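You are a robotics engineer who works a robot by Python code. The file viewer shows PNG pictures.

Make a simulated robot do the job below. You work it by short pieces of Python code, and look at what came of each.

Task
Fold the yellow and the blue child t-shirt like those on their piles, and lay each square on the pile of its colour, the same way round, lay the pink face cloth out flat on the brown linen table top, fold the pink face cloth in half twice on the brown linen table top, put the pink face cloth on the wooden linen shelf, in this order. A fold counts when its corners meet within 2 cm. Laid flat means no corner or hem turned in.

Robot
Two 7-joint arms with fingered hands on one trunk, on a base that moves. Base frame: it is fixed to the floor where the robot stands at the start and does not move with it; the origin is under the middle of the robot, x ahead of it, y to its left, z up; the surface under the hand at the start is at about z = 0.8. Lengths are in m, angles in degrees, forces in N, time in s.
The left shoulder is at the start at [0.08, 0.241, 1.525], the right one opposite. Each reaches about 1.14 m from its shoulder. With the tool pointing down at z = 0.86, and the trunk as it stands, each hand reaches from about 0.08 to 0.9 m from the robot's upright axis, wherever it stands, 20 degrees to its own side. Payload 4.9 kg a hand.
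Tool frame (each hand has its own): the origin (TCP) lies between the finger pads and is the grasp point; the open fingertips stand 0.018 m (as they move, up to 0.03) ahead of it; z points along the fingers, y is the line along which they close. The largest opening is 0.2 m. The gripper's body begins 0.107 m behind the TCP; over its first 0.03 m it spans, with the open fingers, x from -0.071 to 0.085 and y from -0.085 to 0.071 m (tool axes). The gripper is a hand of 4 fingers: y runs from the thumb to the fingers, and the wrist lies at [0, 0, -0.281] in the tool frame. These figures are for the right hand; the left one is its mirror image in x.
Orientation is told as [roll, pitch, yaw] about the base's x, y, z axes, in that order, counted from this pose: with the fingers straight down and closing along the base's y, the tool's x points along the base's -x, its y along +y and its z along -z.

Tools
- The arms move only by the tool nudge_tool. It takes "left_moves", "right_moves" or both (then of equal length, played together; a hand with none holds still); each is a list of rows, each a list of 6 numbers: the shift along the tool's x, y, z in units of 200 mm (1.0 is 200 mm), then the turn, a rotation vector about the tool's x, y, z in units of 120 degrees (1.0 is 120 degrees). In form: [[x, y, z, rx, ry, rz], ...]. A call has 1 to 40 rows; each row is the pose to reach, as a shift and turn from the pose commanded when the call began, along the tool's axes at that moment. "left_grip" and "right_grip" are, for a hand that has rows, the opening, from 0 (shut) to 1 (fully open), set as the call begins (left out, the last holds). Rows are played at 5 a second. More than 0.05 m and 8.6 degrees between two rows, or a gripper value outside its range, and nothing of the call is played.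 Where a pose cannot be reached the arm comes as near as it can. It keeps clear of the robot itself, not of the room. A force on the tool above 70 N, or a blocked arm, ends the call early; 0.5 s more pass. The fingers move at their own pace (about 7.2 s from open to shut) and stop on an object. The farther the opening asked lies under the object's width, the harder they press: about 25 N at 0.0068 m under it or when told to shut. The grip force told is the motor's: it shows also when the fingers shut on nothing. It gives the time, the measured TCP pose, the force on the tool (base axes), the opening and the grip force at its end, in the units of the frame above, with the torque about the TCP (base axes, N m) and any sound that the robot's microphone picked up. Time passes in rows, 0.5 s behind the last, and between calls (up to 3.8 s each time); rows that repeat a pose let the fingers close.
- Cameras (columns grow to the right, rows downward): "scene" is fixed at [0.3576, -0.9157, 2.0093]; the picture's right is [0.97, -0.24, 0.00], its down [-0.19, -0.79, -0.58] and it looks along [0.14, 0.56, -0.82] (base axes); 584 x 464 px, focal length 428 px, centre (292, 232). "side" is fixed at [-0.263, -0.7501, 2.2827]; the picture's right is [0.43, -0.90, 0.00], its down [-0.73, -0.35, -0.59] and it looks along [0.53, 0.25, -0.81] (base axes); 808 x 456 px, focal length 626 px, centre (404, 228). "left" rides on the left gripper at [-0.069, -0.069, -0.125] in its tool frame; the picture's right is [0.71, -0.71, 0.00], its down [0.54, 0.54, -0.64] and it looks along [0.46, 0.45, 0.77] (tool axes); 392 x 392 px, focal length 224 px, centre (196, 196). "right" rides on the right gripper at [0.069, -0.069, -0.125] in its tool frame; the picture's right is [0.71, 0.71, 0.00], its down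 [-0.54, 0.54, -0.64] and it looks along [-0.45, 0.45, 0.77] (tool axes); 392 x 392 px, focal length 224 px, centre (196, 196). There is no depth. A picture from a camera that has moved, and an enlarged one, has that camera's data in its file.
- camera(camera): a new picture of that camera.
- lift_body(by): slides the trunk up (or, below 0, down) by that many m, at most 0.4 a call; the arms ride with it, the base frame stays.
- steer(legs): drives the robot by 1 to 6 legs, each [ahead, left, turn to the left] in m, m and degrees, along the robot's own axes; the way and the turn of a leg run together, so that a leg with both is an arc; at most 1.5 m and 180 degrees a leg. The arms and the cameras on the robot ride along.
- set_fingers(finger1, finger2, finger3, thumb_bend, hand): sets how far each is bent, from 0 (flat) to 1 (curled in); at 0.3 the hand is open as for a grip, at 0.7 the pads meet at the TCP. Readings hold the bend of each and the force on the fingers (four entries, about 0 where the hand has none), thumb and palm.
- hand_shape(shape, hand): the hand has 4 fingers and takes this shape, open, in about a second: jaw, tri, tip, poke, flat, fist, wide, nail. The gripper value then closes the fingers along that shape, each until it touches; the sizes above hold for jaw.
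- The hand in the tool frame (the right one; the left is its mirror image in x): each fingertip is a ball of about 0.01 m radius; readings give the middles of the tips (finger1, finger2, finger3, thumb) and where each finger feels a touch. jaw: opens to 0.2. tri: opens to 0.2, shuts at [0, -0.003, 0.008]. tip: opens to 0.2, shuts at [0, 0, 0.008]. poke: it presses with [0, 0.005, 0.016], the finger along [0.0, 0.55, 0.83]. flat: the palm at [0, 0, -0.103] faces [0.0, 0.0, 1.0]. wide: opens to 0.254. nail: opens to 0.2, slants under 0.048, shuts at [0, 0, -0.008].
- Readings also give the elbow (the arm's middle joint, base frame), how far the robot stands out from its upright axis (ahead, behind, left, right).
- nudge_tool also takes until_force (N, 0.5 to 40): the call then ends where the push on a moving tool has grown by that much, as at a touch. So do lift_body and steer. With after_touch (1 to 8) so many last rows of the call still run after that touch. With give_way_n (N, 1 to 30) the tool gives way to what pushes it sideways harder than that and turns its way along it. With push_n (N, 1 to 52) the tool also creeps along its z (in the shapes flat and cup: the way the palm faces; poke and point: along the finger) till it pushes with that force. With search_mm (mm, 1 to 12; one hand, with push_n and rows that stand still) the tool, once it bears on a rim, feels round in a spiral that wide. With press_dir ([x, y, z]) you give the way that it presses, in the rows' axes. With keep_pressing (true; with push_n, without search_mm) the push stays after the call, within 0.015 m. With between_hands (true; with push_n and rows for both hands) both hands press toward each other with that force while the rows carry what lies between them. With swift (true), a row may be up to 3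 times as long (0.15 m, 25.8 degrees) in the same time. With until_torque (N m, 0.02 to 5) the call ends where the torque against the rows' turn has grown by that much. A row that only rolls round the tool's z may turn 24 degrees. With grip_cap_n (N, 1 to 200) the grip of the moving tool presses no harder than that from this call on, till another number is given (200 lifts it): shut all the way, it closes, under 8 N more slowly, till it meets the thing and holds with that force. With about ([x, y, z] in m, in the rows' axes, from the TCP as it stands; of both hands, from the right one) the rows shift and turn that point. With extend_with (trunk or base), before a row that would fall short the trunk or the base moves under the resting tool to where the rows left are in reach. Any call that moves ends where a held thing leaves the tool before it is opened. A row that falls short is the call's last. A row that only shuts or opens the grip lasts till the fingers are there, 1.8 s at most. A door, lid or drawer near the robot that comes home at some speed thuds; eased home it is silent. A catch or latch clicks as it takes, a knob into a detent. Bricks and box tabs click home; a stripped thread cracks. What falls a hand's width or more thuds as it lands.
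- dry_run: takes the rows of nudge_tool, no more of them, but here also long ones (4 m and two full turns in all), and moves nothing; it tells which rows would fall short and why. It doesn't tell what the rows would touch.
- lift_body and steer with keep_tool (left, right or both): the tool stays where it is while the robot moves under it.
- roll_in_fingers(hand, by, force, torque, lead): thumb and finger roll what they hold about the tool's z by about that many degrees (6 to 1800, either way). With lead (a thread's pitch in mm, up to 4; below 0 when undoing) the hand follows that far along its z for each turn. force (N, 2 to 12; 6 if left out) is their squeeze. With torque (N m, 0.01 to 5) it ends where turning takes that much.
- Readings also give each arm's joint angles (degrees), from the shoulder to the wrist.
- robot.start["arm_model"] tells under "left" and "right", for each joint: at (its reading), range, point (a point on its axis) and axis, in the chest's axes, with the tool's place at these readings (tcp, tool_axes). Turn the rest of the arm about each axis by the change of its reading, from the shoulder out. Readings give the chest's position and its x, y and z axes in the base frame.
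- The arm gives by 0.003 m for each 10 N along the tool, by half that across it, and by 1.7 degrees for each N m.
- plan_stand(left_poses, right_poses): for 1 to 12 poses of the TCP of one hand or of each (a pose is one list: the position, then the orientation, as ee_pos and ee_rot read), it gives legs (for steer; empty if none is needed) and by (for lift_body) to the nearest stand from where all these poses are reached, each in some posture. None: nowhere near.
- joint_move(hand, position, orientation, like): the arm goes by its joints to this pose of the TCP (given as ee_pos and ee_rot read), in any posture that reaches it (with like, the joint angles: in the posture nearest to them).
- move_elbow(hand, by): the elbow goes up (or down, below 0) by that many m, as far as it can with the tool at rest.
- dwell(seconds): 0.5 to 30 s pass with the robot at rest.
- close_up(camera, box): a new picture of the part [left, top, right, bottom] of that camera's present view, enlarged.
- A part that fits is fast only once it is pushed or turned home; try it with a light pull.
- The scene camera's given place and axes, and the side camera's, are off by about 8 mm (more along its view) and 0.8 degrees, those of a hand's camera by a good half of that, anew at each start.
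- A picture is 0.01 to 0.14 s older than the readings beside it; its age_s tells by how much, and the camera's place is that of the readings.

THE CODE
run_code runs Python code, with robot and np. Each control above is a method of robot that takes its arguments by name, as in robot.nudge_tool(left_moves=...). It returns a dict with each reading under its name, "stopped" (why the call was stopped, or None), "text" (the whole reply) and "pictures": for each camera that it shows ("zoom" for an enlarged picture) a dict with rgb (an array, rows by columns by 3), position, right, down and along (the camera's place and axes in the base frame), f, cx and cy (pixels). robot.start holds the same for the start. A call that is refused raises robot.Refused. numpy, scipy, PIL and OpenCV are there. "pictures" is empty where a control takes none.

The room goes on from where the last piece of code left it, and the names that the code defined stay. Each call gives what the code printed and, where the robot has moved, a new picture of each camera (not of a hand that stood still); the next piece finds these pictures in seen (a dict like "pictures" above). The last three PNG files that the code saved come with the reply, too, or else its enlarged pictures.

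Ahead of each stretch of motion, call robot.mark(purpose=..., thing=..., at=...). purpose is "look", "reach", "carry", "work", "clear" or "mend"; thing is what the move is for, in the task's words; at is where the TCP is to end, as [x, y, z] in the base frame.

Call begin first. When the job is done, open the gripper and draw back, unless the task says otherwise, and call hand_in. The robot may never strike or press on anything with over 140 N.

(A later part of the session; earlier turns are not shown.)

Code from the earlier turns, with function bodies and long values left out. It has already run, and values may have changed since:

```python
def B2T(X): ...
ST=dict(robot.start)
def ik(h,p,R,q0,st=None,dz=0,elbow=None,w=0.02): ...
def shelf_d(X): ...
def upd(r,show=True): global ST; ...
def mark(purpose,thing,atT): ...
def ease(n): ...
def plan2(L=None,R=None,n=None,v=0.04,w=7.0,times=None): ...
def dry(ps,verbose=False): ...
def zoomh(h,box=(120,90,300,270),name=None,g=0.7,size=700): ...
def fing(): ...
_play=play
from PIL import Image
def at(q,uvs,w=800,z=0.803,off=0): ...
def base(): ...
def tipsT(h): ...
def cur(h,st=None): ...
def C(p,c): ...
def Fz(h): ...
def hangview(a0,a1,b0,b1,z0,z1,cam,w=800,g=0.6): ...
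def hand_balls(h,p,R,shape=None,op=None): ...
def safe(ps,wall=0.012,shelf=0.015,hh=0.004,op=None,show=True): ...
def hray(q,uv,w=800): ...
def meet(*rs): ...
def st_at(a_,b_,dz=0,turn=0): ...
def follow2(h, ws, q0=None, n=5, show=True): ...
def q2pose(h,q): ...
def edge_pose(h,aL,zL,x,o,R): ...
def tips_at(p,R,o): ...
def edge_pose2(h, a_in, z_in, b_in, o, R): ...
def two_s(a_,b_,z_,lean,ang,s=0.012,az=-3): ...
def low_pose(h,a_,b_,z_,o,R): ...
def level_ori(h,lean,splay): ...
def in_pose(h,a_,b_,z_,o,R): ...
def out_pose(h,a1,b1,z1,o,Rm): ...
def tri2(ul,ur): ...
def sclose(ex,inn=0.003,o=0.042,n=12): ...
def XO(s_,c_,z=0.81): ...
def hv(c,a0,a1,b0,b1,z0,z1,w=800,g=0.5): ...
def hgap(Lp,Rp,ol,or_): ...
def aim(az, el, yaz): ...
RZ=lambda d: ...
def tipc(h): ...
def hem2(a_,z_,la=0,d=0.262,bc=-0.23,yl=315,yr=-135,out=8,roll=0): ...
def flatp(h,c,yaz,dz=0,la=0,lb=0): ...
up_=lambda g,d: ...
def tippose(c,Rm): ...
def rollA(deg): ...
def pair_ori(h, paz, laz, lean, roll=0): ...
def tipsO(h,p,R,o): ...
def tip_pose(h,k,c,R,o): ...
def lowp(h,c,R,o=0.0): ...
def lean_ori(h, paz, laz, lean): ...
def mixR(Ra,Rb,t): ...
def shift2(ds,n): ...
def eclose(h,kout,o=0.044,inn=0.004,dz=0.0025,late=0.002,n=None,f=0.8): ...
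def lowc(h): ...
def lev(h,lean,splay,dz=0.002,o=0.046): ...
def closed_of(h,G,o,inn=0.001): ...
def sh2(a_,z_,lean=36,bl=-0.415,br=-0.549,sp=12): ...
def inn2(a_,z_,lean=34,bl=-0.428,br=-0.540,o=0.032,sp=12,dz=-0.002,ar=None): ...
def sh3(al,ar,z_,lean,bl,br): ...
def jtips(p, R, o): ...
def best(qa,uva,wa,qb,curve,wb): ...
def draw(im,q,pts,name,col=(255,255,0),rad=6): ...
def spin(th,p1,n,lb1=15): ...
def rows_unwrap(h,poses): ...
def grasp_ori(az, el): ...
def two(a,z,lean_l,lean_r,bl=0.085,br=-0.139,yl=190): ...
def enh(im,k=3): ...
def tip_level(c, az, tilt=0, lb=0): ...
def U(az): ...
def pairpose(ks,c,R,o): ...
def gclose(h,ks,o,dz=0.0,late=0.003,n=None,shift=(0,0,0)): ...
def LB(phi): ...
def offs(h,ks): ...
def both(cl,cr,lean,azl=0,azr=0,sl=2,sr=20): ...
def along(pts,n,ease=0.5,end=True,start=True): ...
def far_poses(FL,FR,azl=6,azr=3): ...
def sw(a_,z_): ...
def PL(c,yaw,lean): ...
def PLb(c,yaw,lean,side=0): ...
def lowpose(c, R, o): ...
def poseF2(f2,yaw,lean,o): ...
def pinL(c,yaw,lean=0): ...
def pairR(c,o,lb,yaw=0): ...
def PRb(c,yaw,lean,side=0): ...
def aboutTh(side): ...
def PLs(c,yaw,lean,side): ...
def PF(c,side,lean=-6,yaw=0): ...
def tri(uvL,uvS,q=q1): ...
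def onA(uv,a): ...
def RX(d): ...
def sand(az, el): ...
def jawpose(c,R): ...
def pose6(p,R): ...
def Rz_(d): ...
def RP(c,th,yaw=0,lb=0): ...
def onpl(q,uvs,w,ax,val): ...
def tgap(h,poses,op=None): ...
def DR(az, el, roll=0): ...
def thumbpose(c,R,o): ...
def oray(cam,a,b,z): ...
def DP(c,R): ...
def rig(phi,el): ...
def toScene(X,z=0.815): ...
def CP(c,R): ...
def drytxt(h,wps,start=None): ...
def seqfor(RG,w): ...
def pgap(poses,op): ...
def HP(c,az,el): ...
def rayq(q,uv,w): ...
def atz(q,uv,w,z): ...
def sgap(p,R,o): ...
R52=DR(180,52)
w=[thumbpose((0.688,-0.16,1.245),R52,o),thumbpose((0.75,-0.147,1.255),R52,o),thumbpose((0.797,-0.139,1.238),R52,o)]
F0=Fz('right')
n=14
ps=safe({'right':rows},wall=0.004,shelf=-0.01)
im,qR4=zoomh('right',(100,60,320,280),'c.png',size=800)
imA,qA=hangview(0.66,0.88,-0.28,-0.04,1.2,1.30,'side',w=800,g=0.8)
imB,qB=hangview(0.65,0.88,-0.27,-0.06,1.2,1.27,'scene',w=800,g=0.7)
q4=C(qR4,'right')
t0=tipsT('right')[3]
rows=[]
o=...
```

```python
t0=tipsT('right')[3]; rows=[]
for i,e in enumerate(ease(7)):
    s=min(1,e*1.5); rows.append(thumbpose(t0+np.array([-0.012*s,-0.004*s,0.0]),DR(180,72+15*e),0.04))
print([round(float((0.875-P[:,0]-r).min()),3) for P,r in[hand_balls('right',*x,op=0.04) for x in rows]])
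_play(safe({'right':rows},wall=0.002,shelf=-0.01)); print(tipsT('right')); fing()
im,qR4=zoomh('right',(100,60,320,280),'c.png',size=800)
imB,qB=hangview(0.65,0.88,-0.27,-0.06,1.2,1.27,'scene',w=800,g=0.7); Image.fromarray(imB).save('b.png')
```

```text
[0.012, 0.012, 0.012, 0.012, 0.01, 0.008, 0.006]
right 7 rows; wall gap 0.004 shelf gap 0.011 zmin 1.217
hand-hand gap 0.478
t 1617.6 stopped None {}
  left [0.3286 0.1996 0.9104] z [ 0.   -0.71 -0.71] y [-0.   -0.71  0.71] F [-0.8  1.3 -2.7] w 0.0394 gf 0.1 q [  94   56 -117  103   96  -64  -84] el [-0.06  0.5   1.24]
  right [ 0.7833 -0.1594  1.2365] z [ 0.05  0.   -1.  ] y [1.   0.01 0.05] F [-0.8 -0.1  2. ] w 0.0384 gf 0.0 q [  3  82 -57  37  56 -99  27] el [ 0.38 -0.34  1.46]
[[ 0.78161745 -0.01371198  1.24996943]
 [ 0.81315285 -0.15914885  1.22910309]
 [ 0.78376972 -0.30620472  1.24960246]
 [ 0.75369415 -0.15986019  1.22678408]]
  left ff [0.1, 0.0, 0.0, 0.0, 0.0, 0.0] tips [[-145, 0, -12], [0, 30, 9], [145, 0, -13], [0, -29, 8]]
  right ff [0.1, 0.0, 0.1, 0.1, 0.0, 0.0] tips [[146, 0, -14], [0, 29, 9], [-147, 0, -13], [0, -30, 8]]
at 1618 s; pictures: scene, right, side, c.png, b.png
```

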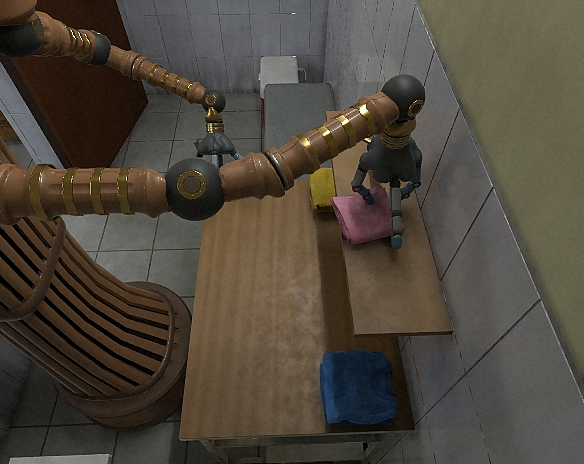

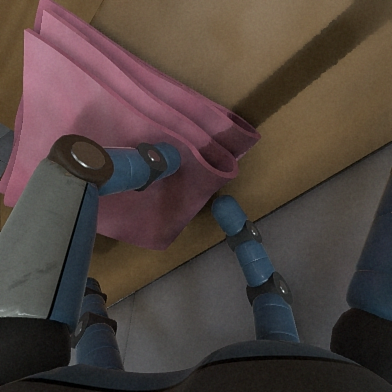

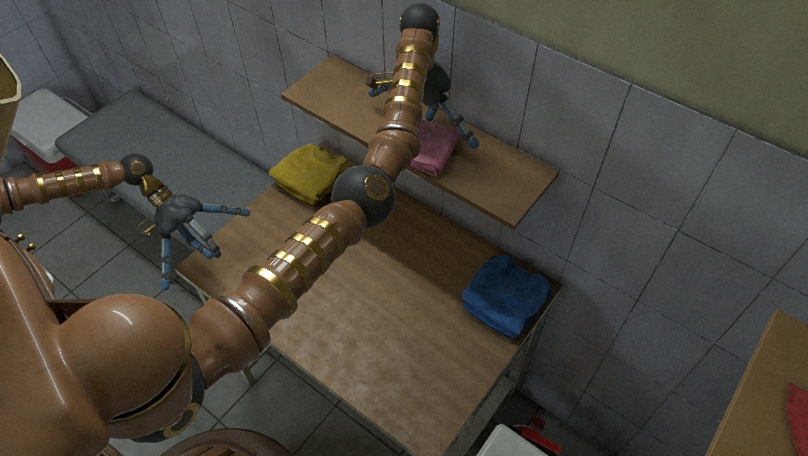

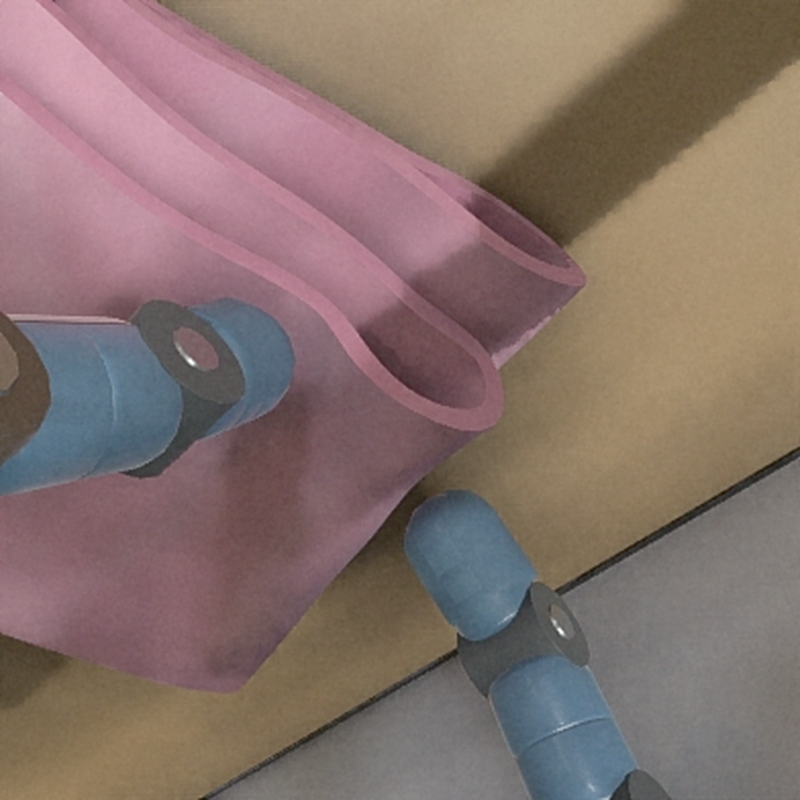

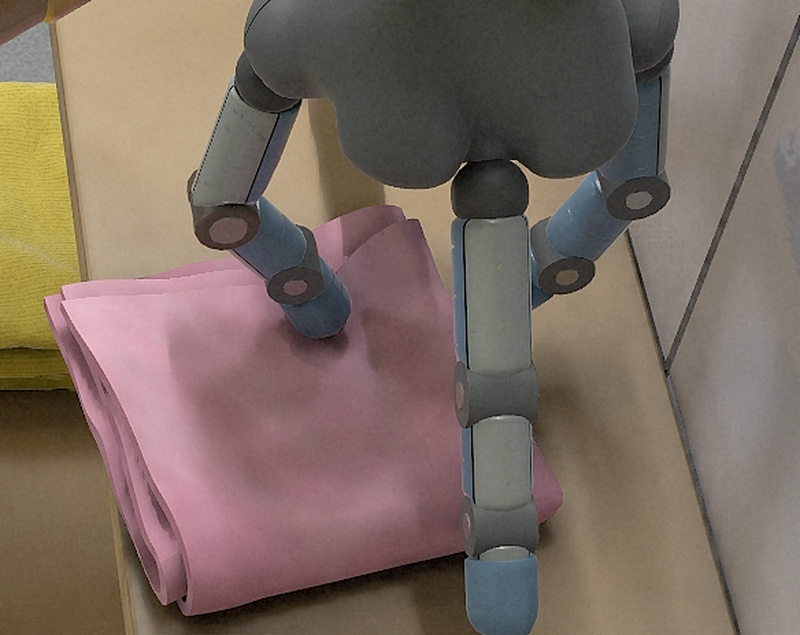

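```python
c0=tipsT('right')[[1,3]].mean(0); rows=[]
for i in range(1,11):
    s1=min(1,i/2); s2=np.clip((i-2)/5,0,1)
    rows.append(CP(c0+np.array([-0.003*s1-0.001*s2,0.002*s1,0.002*s1+0.005*s2]),DR(180,87+3.5*s1)))
_play({'right':rows},rg_=0.0,grip_cap_n=8); print(tipsT('right')); fing()
im,qR4=zoomh('right',(100,60,320,280),'c.png',size=800)
imB,qB=hangview(0.65,0.88,-0.27,-0.06,1.2,1.27,'scene',w=800,g=0.7); Image.fromarray(imB).save('b.png')
```

```text
t 1620.1 stopped None {}
  left [0.3285 0.1995 0.9104] z [ 0.   -0.71 -0.71] y [-0.   -0.71  0.71] F [-1.   1.  -2.8] w 0.0394 gf 0.1 q [  94   56 -117  103   96  -64  -84] el [-0.06  0.5   1.24]
  right [ 0.7814 -0.1572  1.2426] z [-0.01 -0.01 -1.  ] y [ 1.   -0.   -0.01] F [ 1.2 -0.3  0.6] w 0.0 gf 8.4 q [ -2  86 -56  23  57 -99  22] el [ 0.38 -0.3   1.49]
[[ 0.78216499 -0.03035266  1.24163295]
 [ 0.79151631 -0.15794657  1.23041476]
 [ 0.78027457 -0.28394723  1.24236955]
 [ 0.76963826 -0.15735768  1.23280314]]
  left ff [0.0, 0.1, 0.0, 0.1, 0.1, 0.0] tips [[-145, 0, -12], [0, 30, 9], [145, 0, -13], [0, -29, 8]]
  right ff [0.0, 0.0, 0.0, 0.0, 0.0, 0.0] tips [[127, 0, 0], [-1, 10, 12], [-127, -1, 1], [0, -12, 10]]
at 1620 s; pictures: scene, right, side, c.png, b.png
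```

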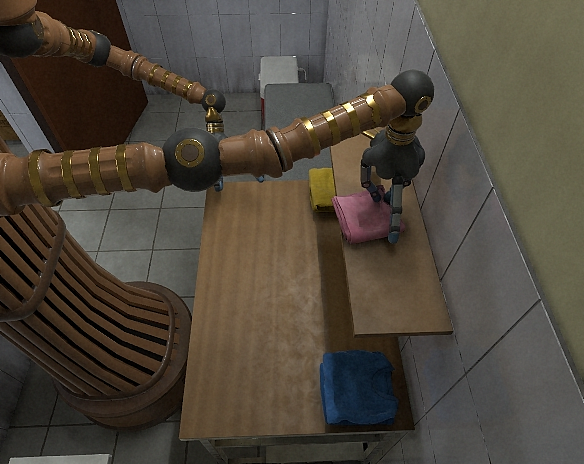

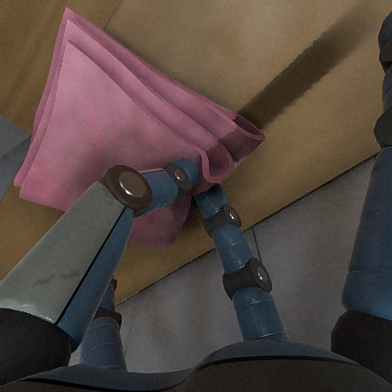

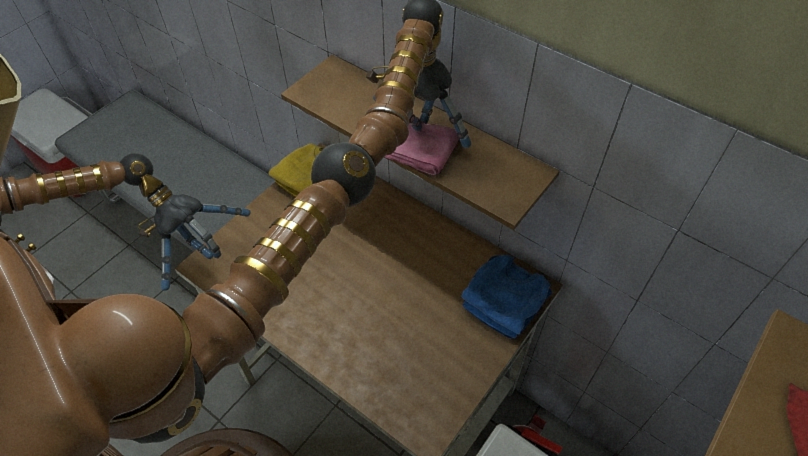

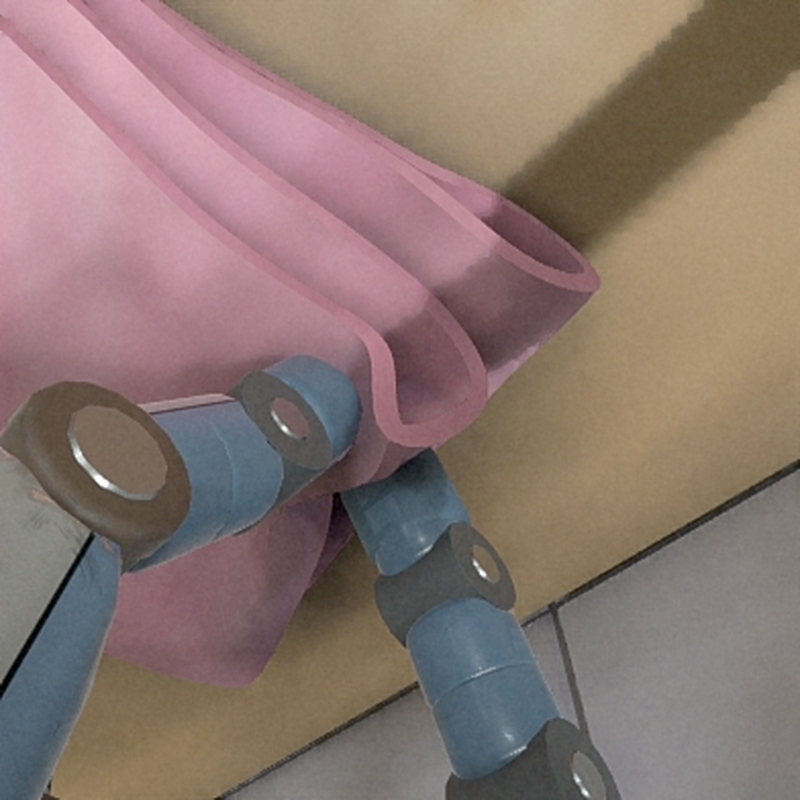

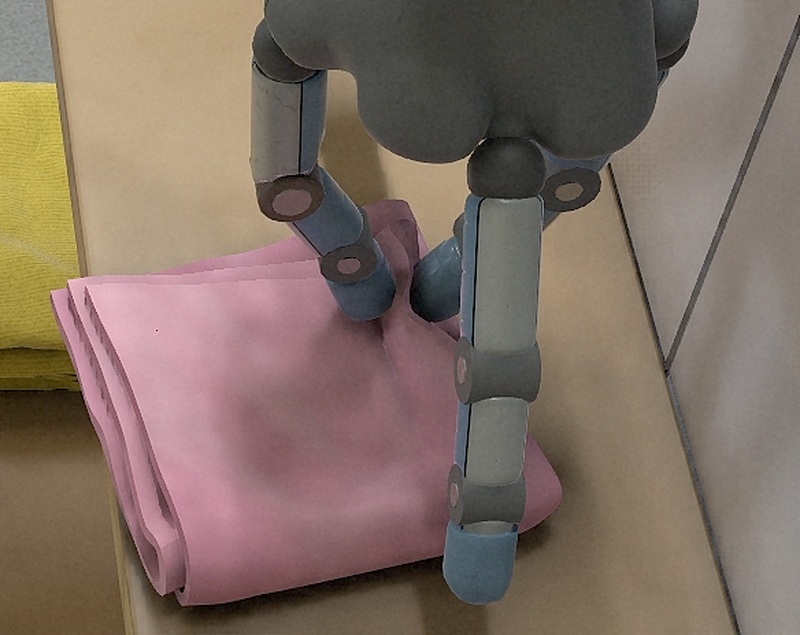

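```python
c1=tipsT('right')[[1,3]].mean(0); ocx=cur('right')[1].T@(c1-cur('right')[0])
def KP(c,el,az=180): R=DR(az,el); return (np.array(c,float)-R@ocx,R)
ps=safe(plan2(R=[KP(c1+[-0.001,0.005,0.006],88),KP(c1+[-0.006,0.027,0.007],86)],n=9),wall=0.002)
mark('work','pink face cloth',ps['right'][-1][0]); _play(ps); print(tipsT('right')[[1,3]]); fing()
im,qR4=zoomh('right',(40,0,320,280),'c.png',size=800)
imB,qB=hangview(0.64,0.88,-0.27,-0.06,1.2,1.27,'scene',w=800,g=0.7); Image.fromarray(imB).save('b.png')
```

```text
right 9 rows; wall gap 0.006 shelf gap 0.020 zmin 1.226
hand-hand gap 0.469
t 1623.2 stopped None {}
  left [0.3285 0.1994 0.9104] z [ 0.   -0.71 -0.71] y [-0.   -0.71  0.71] F [-0.7  0.7 -3. ] w 0.0394 gf 0.1 q [  94   56 -117  103   96  -64  -84] el [-0.06  0.5   1.24]
  right [ 0.7719 -0.1298  1.2498] z [ 0.07  0.   -1.  ] y [ 1.   -0.01  0.07] F [-1.2 -0.2  0.6] w 0.0 gf 8.2 q [   3   81  -56   42   55 -101   32] el [ 0.38 -0.33  1.45]
[[ 0.78292131 -0.13042804  1.23847654]
 [ 0.7609219  -0.12981594  1.23906932]]
  left ff [0.1, 0.0, 0.0, 0.1, 0.0, 0.1] tips [[-145, 0, -12], [0, 30, 9], [145, 0, -13], [0, -29, 8]]
  right ff [0.0, 0.1, 0.0, 0.1, 0.0, 0.1] tips [[116, 0, 7], [-1, 10, 12], [-116, 0, 6], [0, -12, 10]]
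at 1623 s; pictures: scene, right, side, c.png, b.png
```

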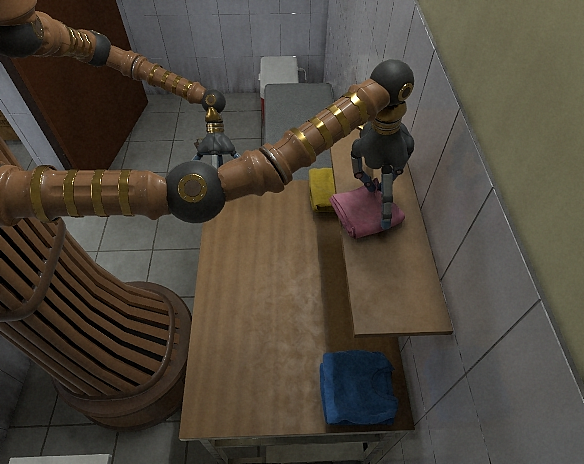

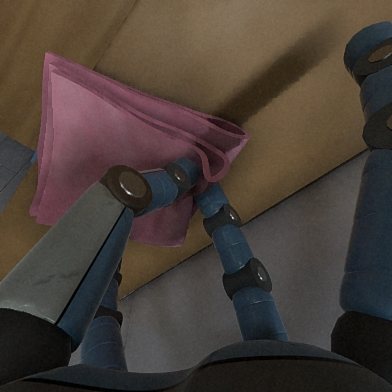

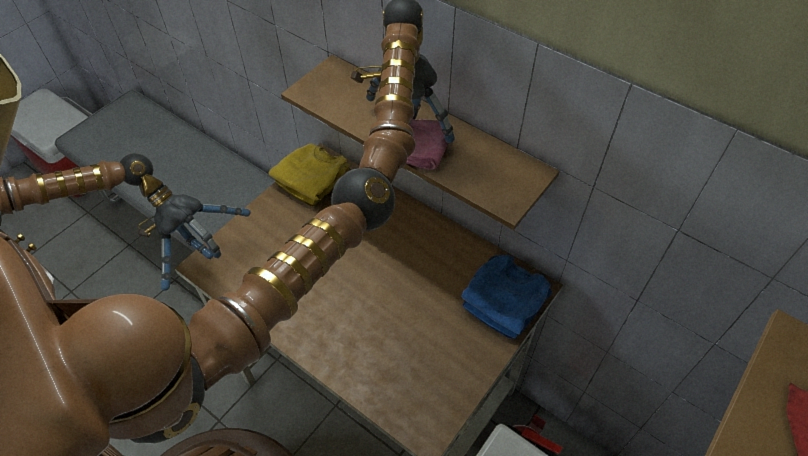

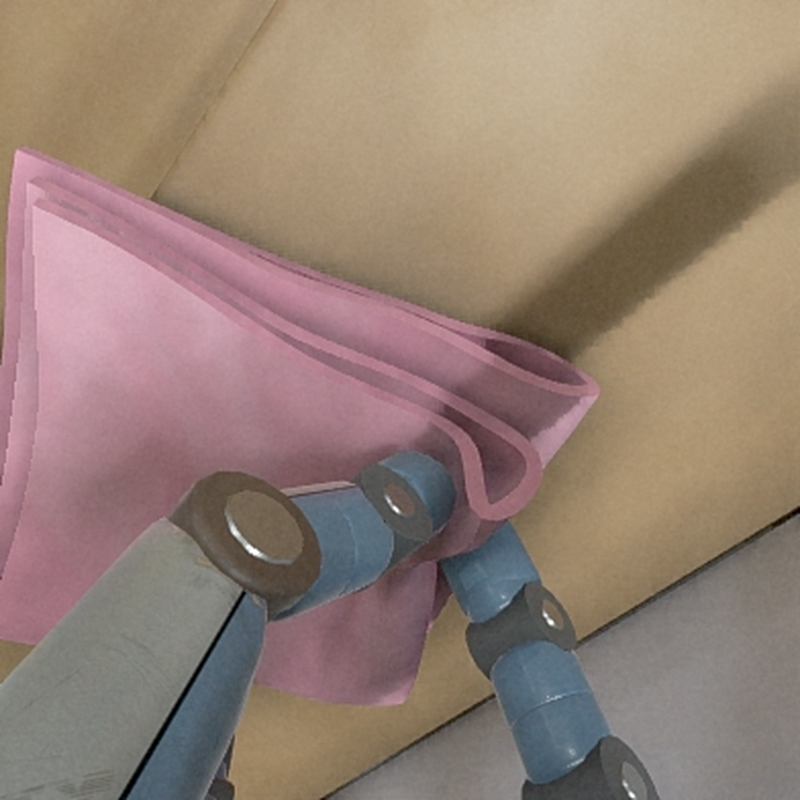

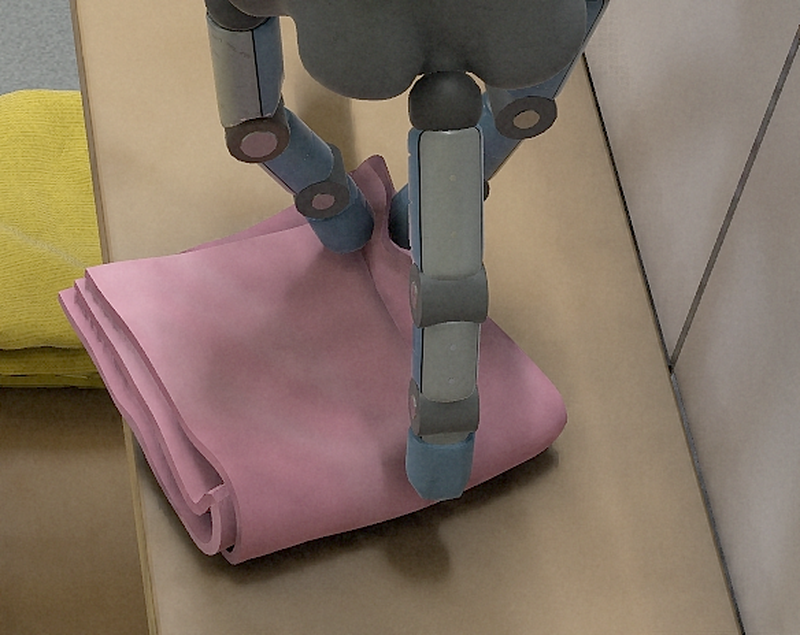

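```python
q4=C(qR4,'right'); print(B2T(q4['position']).round(3))
for z in(1.212,1.217,1.222): print('lower nose',z,at(q4,[(597,388)],800,z))
for z in(1.228,1.234,1.24): print('upper nose',z,at(q4,[(541,470)],800,z))
print('upper top',meet(hray(q4,(492,518)),rayq(qB,(377,154),800)))
for nm,r_,s_ in(('top',(33,205),(87,268)),('third',(28,183),(76,280)),('second',(17,149),(59,291))): print(nm,meet(hray(q4,r_),rayq(qB,s_,800)))
print('closed',atz(qB,(566,420),800,1.216),'crease hem',atz(qB,(235,562),800,1.213))
```

```text
[ 0.694 -0.061  1.365]
lower nose 1.212 [[ 0.785  -0.0846  1.212 ]]
lower nose 1.217 [[ 0.782  -0.0839  1.217 ]]
lower nose 1.222 [[ 0.779  -0.0831  1.222 ]]
upper nose 1.228 [[ 0.7837 -0.1064  1.228 ]]
upper nose 1.234 [[ 0.7798 -0.1044  1.234 ]]
upper nose 1.24 [[ 0.7758 -0.1024  1.24  ]]
upper top (array([ 0.7672, -0.112 ,  1.2576]), [0.0009, 0.0009])
top (array([ 0.665 , -0.1344,  1.2253]), [0.0007, 0.0007])
third (array([ 0.6615, -0.1344,  1.219 ]), [0.0007, 0.0007])
second (array([ 0.656 , -0.1334,  1.2118]), [0.0008, 0.0008])
closed [ 0.828  -0.2021  1.216 ] crease hem [ 0.7046 -0.2576  1.213 ]
at 1623 s; pictures: none, as the robot has not moved
```

```python
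c1=tipsT('right')[[1,3]].mean(0)
ps=safe(plan2(R=[KP(c1+[0.004,0.02,0.001],85)],n=6),wall=0.002)
mark('work','pink face cloth',ps['right'][-1][0]); _play(ps); print(tipsT('right')[[1,3]])
im,qR4=zoomh('right',(20,0,300,280),'c.png',size=800)
imB,qB=hangview(0.64,0.88,-0.27,-0.06,1.2,1.27,'scene',w=800,g=0.7); Image.fromarray(imB).save('b.png')
```

```text
right 6 rows; wall gap 0.021 shelf gap 0.025 zmin 1.231
hand-hand gap 0.462
t 1624.7 stopped None {}
  left [0.3285 0.1995 0.9105] z [ 0.   -0.71 -0.71] y [-0.   -0.71  0.71] F [-0.6  0.7 -3.1] w 0.0394 gf 0.1 q [  94   56 -117  103   96  -64  -84] el [-0.06  0.5   1.24]
  right [ 0.7757 -0.11    1.2512] z [ 0.09 -0.01 -1.  ] y [1.   0.   0.09] F [-0.9 -1.1  0.2] w 0.0 gf 8.0 q [  0  82 -56  39  54 -99  31] el [ 0.38 -0.31  1.46]
[[ 0.78686111 -0.11067925  1.24002114]
 [ 0.76485161 -0.11025329  1.24033809]]
at 1625 s; pictures: scene, right, side, c.png, b.png
```

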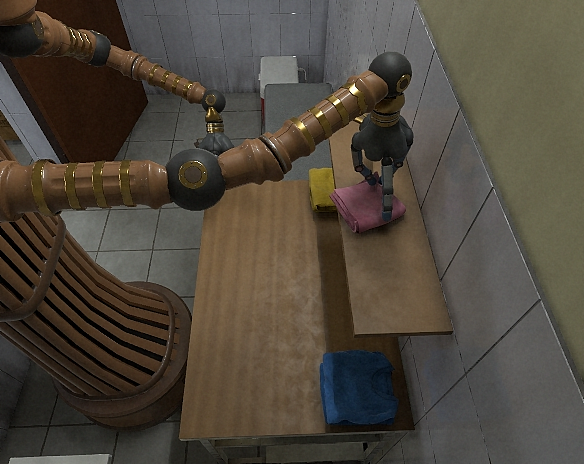

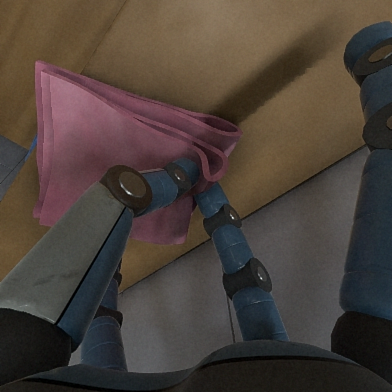

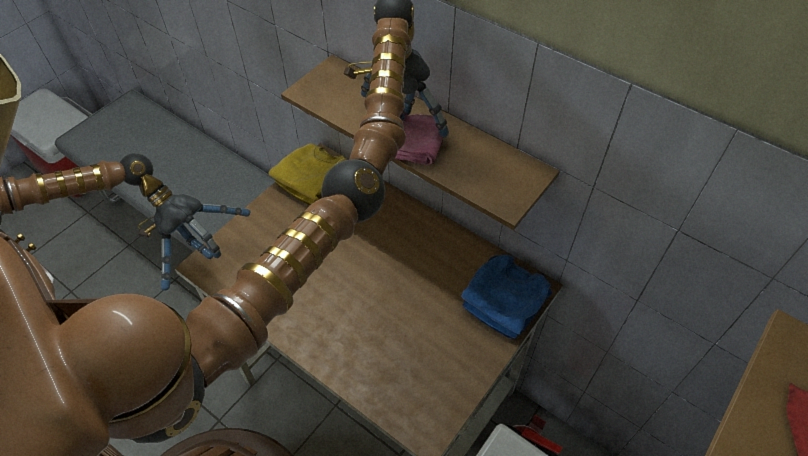

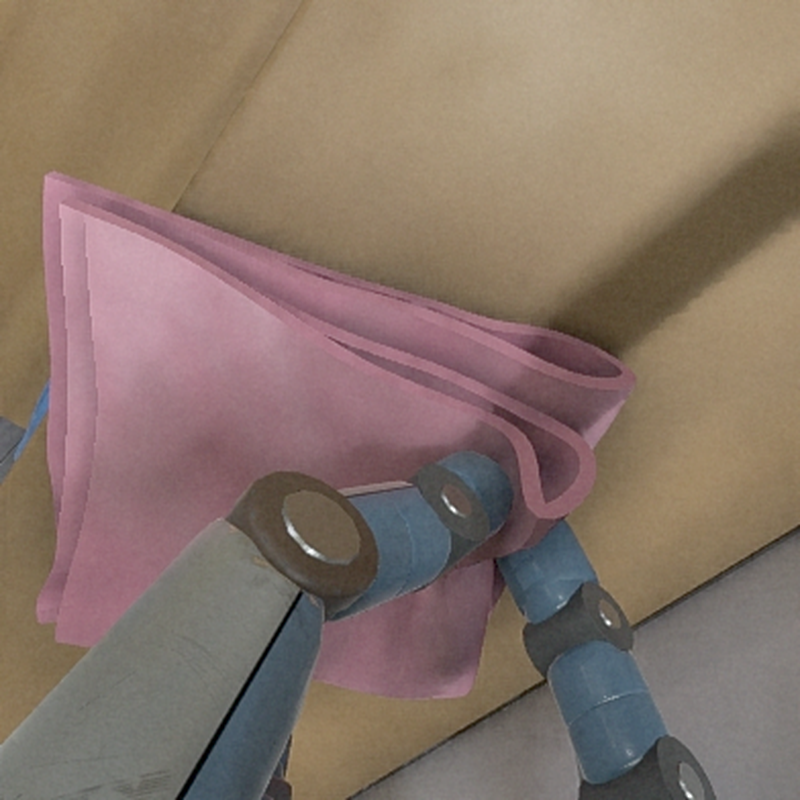

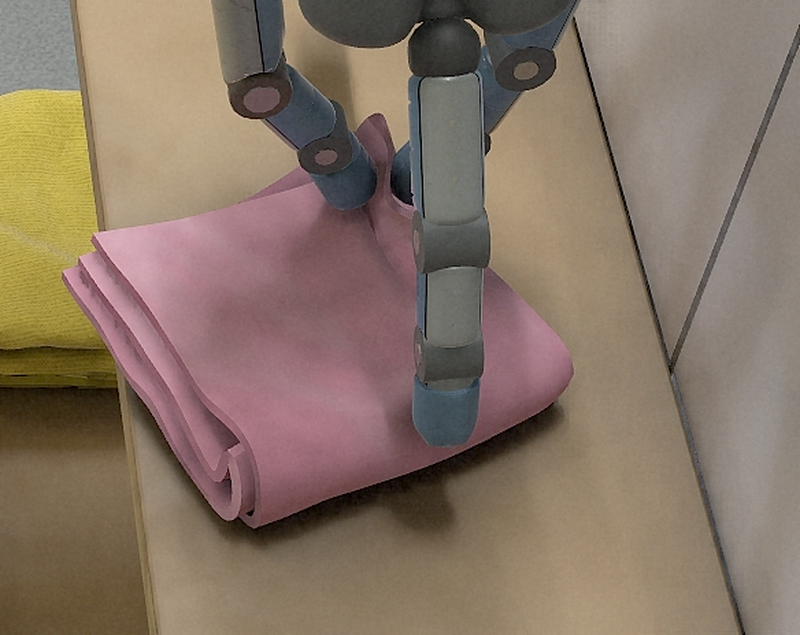

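```python
q4=C(qR4,'right')
print('lower nose',at(q4,[(635,380)],800,1.217),'upper nose',at(q4,[(595,468)],800,1.235))
for nm,r_,s_ in(('top',(84,214),(96,233)),('third',(60,205),(80,254)),('second',(46,175),(63,271))): print(nm,meet(hray(q4,r_),rayq(qB,s_,800)))
c1=tipsT('right')[[1,3]].mean(0); print(c1)
rows=[KP(c1+np.array(d),el) for d,el in(([0,0.001,-0.002],85),([-0.001,0.001,-0.003],84),([-0.002,0.001,-0.003],82),([-0.003,0.001,-0.002],79),([-0.004,0.001,0.002],76),([-0.005,0.001,0.01],73),([-0.006,0,0.02],70),([-0.008,-0.002,0.03],68))]
print([round(float((0.875-P[:,0]-r).min()),3) for P,r in[hand_balls('right',*x,op=min(0.036,0.028*0.2*(i+2))) for i,x in enumerate(rows)]])
mark('clear','pink face cloth',rows[-1][0]); _play({'right':rows},rg_=0.18); print(tipsT('right')[[1,3]])
im,qR4=zoomh('right',(20,0,300,280),'c.png',size=800)
imB,qB=hangview(0.64,0.88,-0.27,-0.04,1.2,1.27,'scene',w=800,g=0.7); Image.fromarray(imB).save('b.png')
```

```text
lower nose [[ 0.781  -0.0666  1.217 ]] upper nose [[ 0.7827 -0.0849  1.235 ]]
top (array([ 0.6695, -0.1179,  1.2259]), [0.0004, 0.0004])
third (array([ 0.664 , -0.1227,  1.2199]), [0.0008, 0.0008])
second (array([ 0.6583, -0.1236,  1.2117]), [0.0007, 0.0007])
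[ 0.77585636 -0.11046627  1.24017961]
[0.021, 0.022, 0.024, 0.027, 0.031, 0.035, 0.04, 0.045]
t 1627.5 stopped None {}
  left [0.3285 0.1994 0.9104] z [ 0.   -0.71 -0.71] y [-0.   -0.71  0.71] F [-1.2  0.8 -2.7] w 0.0394 gf 0.1 q [  94   56 -117  103   96  -64  -84] el [-0.06  0.5   1.24]
  right [ 0.7643 -0.1121  1.2807] z [ 0.38  0.   -0.93] y [0.93 0.   0.38] F [-2.3 -0.2  0.1] w 0.0373 gf 0.2 q [ 12  75 -60  71  48 -96  45] el [ 0.37 -0.4   1.41]
[[ 0.79334988 -0.11210885  1.28400258]
 [ 0.74066312 -0.11191959  1.26304312]]
at 1627 s; pictures: scene, right, side, c.png, b.png
```

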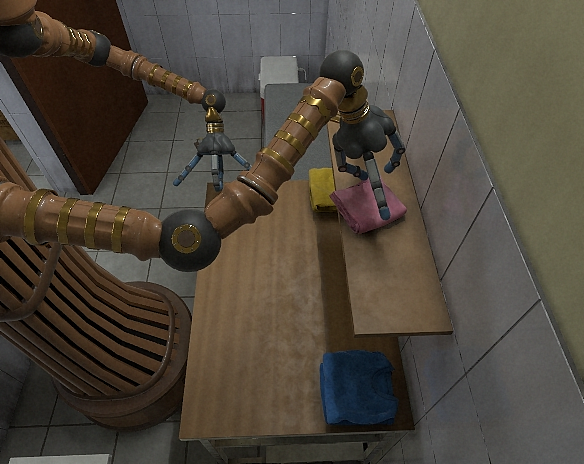

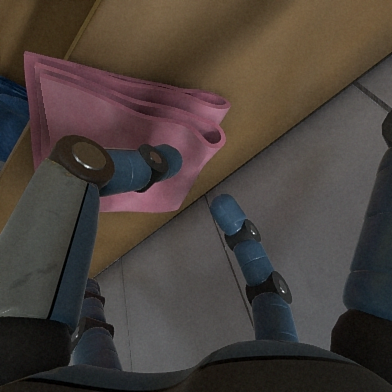

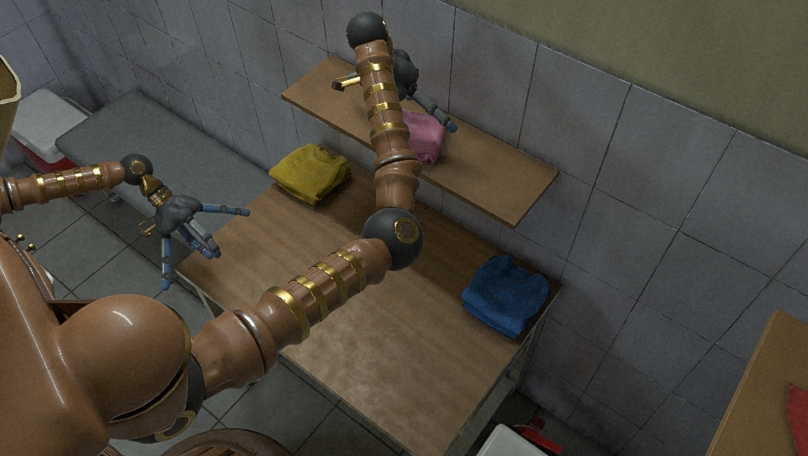

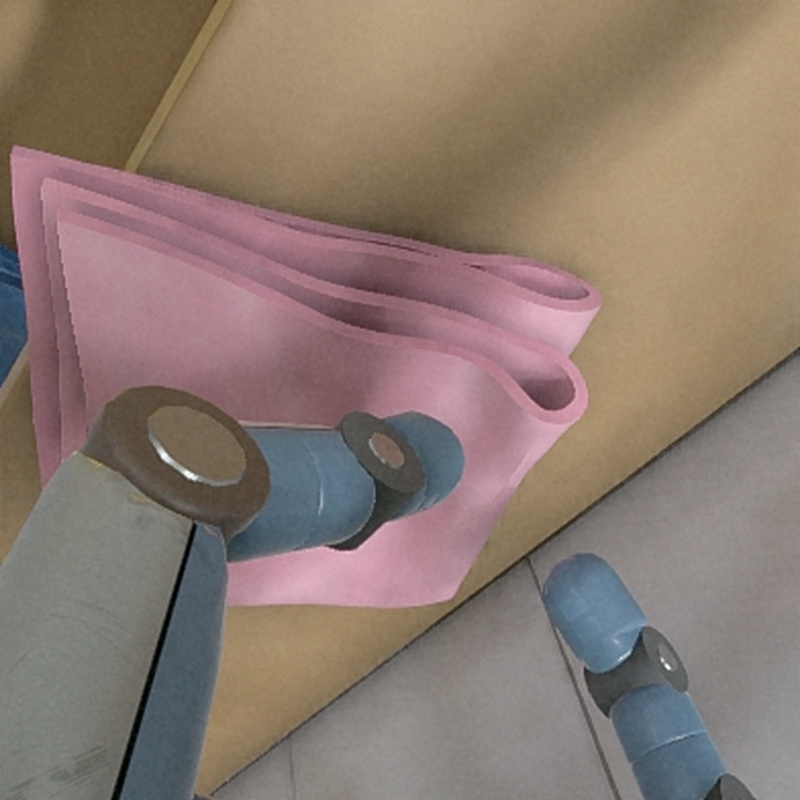

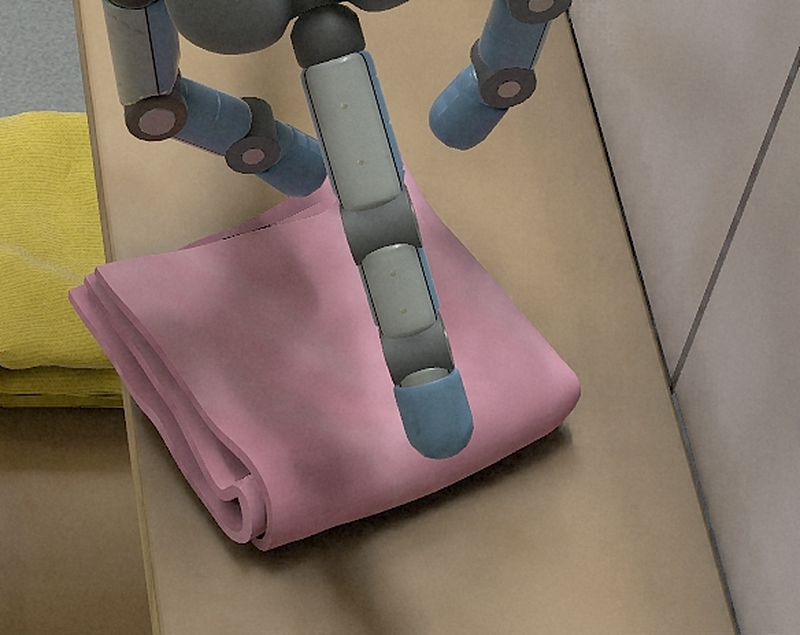

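```python
q5=C(qR4,'right'); print(B2T(q5['position']).round(3))
print('lower shoulder',at(q5,[(600,303)],800,1.222),at(q5,[(600,303)],800,1.219))
print('upper shoulder',meet(hray(q5,(582,415)),rayq(qB,(406,168),800)),at(q5,[(582,415)],800,1.243))
for nm,r_,s_ in(('top',(58,219),(97,267)),('third',(43,188),(84,277)),('second',(13,149),(70,291))): print(nm,meet(hray(q5,r_),rayq(qB,s_,800)))
print('closed',atz(qB,(579,392),800,1.216),'crease hem',atz(qB,(262,548),800,1.213))
```

```text
[ 0.654 -0.044  1.366]
lower shoulder [[ 0.7773 -0.0653  1.222 ]] [[ 0.7799 -0.0657  1.219 ]]
upper shoulder (array([ 0.7858, -0.0882,  1.2389]), [0.0022, 0.0022]) [[ 0.7843 -0.0863  1.243 ]]
top (array([ 0.6673, -0.1233,  1.2248]), [0.0005, 0.0005])
third (array([ 0.6635, -0.1224,  1.2184]), [0.0009, 0.0009])
second (array([ 0.6584, -0.1225,  1.2108]), [0.0003, 0.0003])
closed [ 0.8361 -0.1807  1.216 ] crease hem [ 0.7139 -0.2444  1.213 ]
at 1627 s; pictures: none, as the robot has not moved
```

```python
sdir=np.array([-0.477,0.879,0]); ndir=np.array([0.879,0.477,0])
cP=np.array([0.785,-0.1155,1.2305])
for el in(88,92):
    st_=CP(cP,DR(208,el)); P,r=hand_balls('right',*st_,op=0.039); print(el,'wall %.3f'%(0.875-P[:,0]-r).min(),ik('right',*st_,np.array(ST['right_joint angles']))[0].round(0),drytxt('right',[st_]))
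st_=CP(cP,DR(208,89)); en_=CP(cP+sdir*0.04+[0,0,0.022],DR(208,89))
for c,yaw,lean in(((0.708,-0.17,1.226),-30,-30),((0.712,-0.185,1.226),-25,-32),((0.72,-0.205,1.226),-25,-32),((0.712,-0.185,1.226),-10,-32)):
    Lp=pinL(c,yaw,lean); P,r=hand_balls('left',*Lp,op=0.039); sd=shelf_d(P)-r+0.004
    x,Pj,err=ik('left',*Lp,np.array(ST['left_joint angles'])); xr,Pr_,_=ik('right',*st_,np.array(ST['right_joint angles']))
    def seg(a,b): return a+np.outer(np.linspace(0,1,20),b-a)
    fa=np.linalg.norm(np.vstack([seg(Pj[3],Pj[5]),seg(Pj[5],Lp[0]-0.12*Lp[1][:,2])])[:,None]-seg(Pr_[3],Pr_[5])[None],axis=-1).min()
    print(c,yaw,lean,Lp[0].round(3),'hand gaps %.3f %.3f'%(hgap(Lp,st_,0.039,0.039),hgap(Lp,en_,0.039,0.0)),'shelf',np.sort(sd)[:4].round(3),'forearms %.3f'%fa,x.round(0))
```

```text
88 wall 0.012 [-10.  88. -55.  11.  56. -92.  -8.] (4, 'every row is in reach')
92 wall 0.007 [-11.  88. -56.  11.  56. -94.  -8.] (4, 'right hand would fall short: row 4 (row 4: the arm is stretched; short by 0.007 m and 6.0 degrees; no clear posture reaches the last pose from here; it does with the base 0.1 m ahead and 0.0 to the left; it does with the tool turned by [8.0, -29.0, 0.0] degree')
(0.708, -0.17, 1.226) -30 -30 [ 0.604 -0.11   1.142] hand gaps 0.021 0.049 shelf [0.008 0.019 0.028 0.045] forearms 0.199 [ 33.  75. -92. 105.  54. -70. -45.]
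(0.712, -0.185, 1.226) -25 -32 [ 0.606 -0.136  1.138] hand gaps 0.028 0.059 shelf [0.008 0.018 0.027 0.051] forearms 0.185 [ 30.  73. -92. 104.  48. -72. -37.]
(0.72, -0.205, 1.226) -25 -32 [ 0.614 -0.156  1.138] hand gaps 0.035 0.068 shelf [0.008 0.018 0.027 0.043] forearms 0.171 [ 27.  74. -92. 102.  48. -72. -36.]
(0.712, -0.185, 1.226) -10 -32 [ 0.597 -0.165  1.138] hand gaps 0.031 0.067 shelf [0.008 0.018 0.027 0.062] forearms 0.151 [ 22.  73. -91. 103.  43. -82. -18.]
at 1627 s; pictures: scene, side
```

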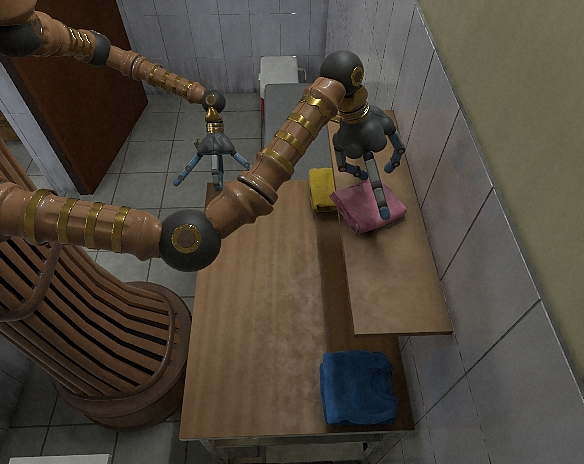

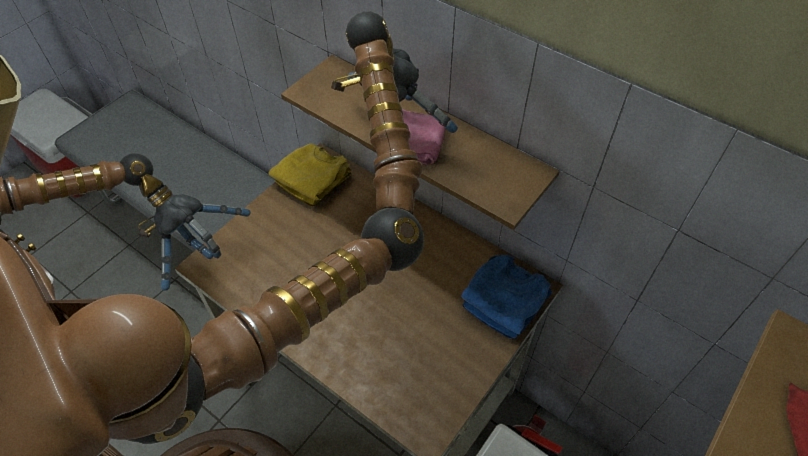

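```python
mark('mend','pink face cloth',st_[0])
r=upd(robot.steer(legs=[[0.04,0,0]],keep_tool='both')); print(base())
cPin=np.array([0.698,-0.146,1.226]); YL,LN=-25,-31
hovL=pinL(cPin+[0,0,0.02],YL,LN); hovR=CP(cP+[0,0,0.035],DR(208,90))
pl,Rl=cur('left'); pr,Rr=cur('right')
ps=plan2(L=[(np.array([0.44,0.09,1.05]),mixR(Rl,hovL[1],0.55)),(hovL[0]+[-0.05,0.03,0.015],hovL[1]),hovL],R=[hovR],n=22)
safe(ps,wall=0.003,shelf=0.005); print(min(hgap(a_,b_,0.039,0.037) for a_,b_ in zip(ps['left'],ps['right'])),tgap('left',ps['left']).min(),dry(ps))
im,qR4=zoomh('right',(20,0,300,280),'c.png',size=800); q6=C(qR4,'right'); print(at(q6,[(600,303)],800,1.222),at(q6,[(582,415)],800,1.243))
```

```text
t 1629.1 stopped None {}
  left [0.3271 0.1998 0.9111] z [ 0.   -0.71 -0.71] y [-0.   -0.71  0.71] F [ 0.1  0.7 -2.1] w 0.0394 gf 0.2 q [ 100   58 -121  108   95  -63  -85] el [-0.05  0.5   1.24]
  right [ 0.7632 -0.1119  1.281 ] z [ 0.38  0.   -0.93] y [0.93 0.   0.38] F [-0.   0.1 -0.5] w 0.0373 gf 0.1 q [  16   73  -61   80   48 -100   50] el [ 0.4  -0.43  1.39]
(np.float64(-0.111), np.float64(-0.108), -0.1)
left 22 rows; wall gap 0.162 shelf gap 0.024 zmin 0.878
right 22 rows; wall gap 0.008 shelf gap 0.047 zmin 1.253
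hand-hand gap 0.035
0.034853816663470094 0.078 True
[[ 0.7766 -0.0651  1.222 ]] [[ 0.7837 -0.0862  1.243 ]]
at 1629 s; pictures: scene, side, c.png
```

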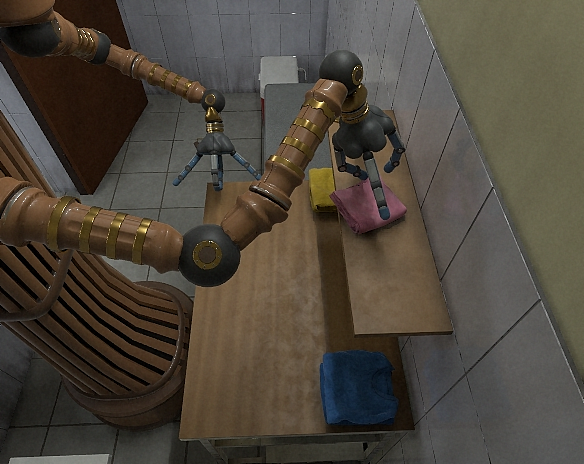

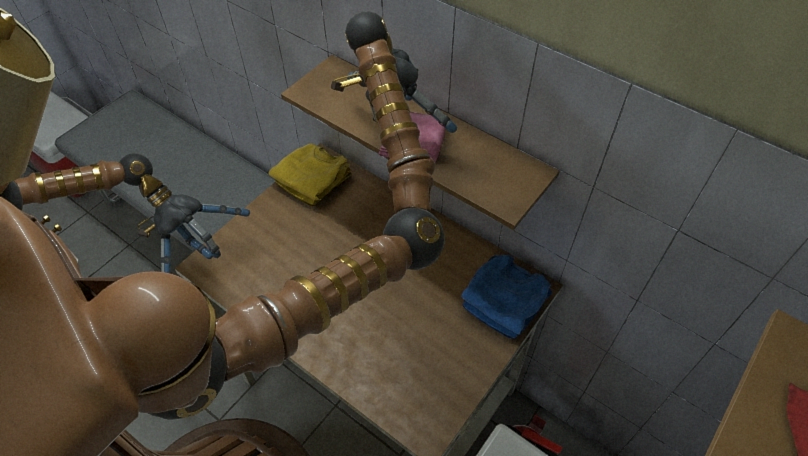

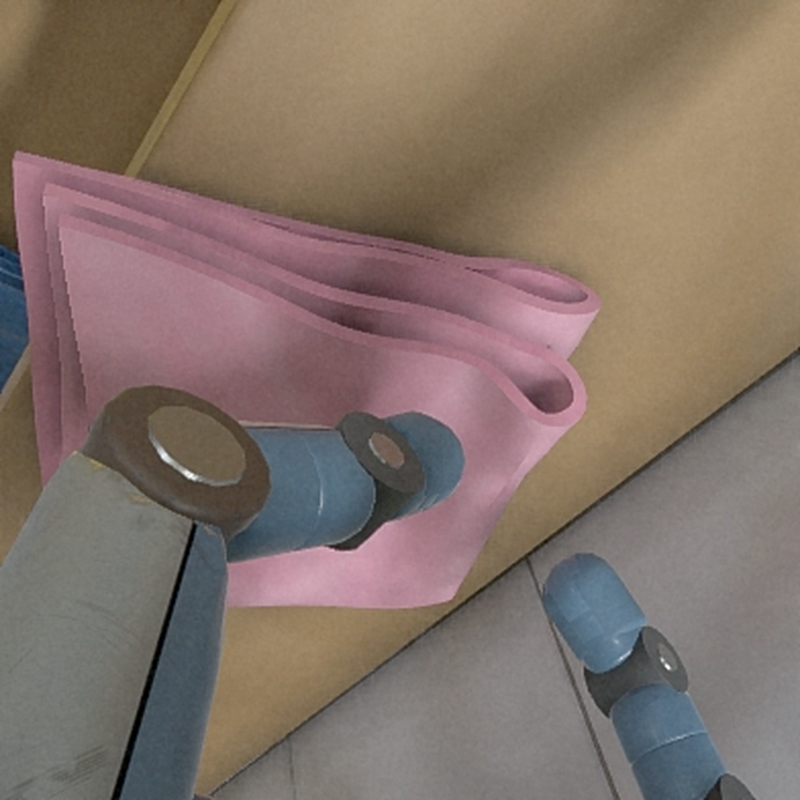

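```python
import inspect
print(cur('left')[0], cur('right')[0])
print(len(ps))
im,q=hangview(0.62,0.88,-0.28,-0.03,1.2,1.27,'scene',w=800,g=0.7)
from PIL import Image
Image.fromarray(np.asarray(im).astype(np.uint8)).save('a.png')
```

```text
[0.32712661 0.19984867 0.9111    ] [ 0.76318892 -0.11193398  1.281     ]
2
at 1629 s; pictures: a.png
```

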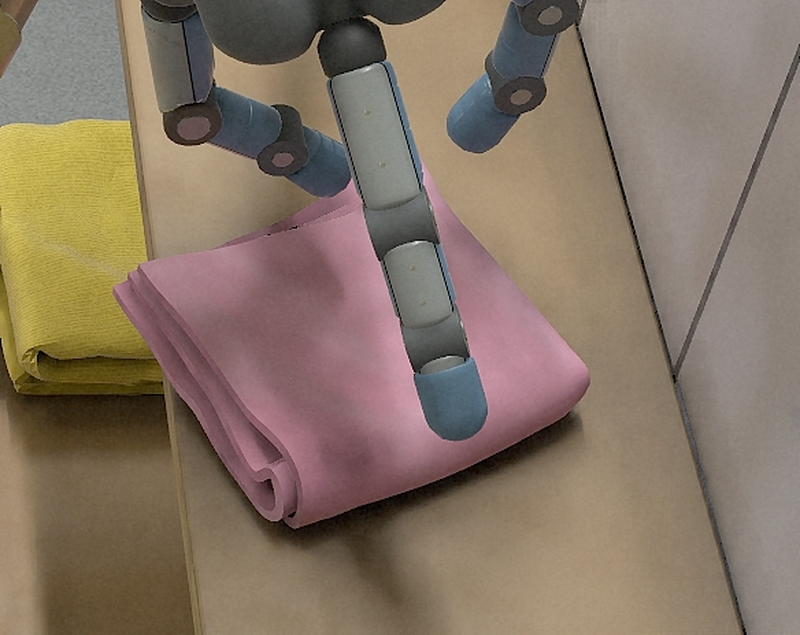

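```python
safe(ps,wall=0.004,shelf=0.01)
print(dry(ps))
mark('mend','pink face cloth',hovR[0])
r=_play(ps)
print(cur('left')[0],cur('right')[0]); print(tipsT('left')); print(tipsT('right'))
im,q=hangview(0.62,0.88,-0.28,-0.03,1.2,1.27,'scene',w=800,g=0.7)
Image.fromarray(im).save('a.png')
zoomh('right',(90,70,320,300),'b.png'); zoomh('left',(70,70,300,300),'c.png')
```

```text
left 22 rows; wall gap 0.162 shelf gap 0.024 zmin 0.878
right 22 rows; wall gap 0.008 shelf gap 0.047 zmin 1.253
hand-hand gap 0.035
True
t 1633.9 stopped None {}
  left [ 0.5918 -0.096   1.1592] z [ 0.46 -0.22 -0.86] y [-0.42 -0.91  0.  ] F [-0.7 -0.  -1.4] w 0.0394 gf 0.2 q [ 35  71 -90 117  47 -80 -34] el [0.34 0.34 1.36]
  right [ 0.787  -0.1159  1.2726] z [-0.  0. -1.] y [ 0.88  0.47 -0.  ] F [-1.9  0.2  0.3] w 0.0373 gf 0.1 q [   3   84  -60   42   62 -105    6] el [ 0.42 -0.33  1.47]
[ 0.59182625 -0.09602784  1.1592    ] [ 0.78701997 -0.11590526  1.2726    ]
[[ 0.47321869 -0.04072845  1.09515858]
 [ 0.58375511 -0.12515297  1.15149587]
 [ 0.69912763 -0.14581066  1.2447316 ]
 [ 0.60769992 -0.07166049  1.15206216]]
[[ 0.71944308  0.01123077  1.28425129]
 [ 0.81185902 -0.10279565  1.26465081]
 [ 0.85574362 -0.24531437  1.28694444]
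 [ 0.76165639 -0.12915028  1.26525029]]
at 1634 s; pictures: scene, right, left, side, a.png, b.png, c.png
```

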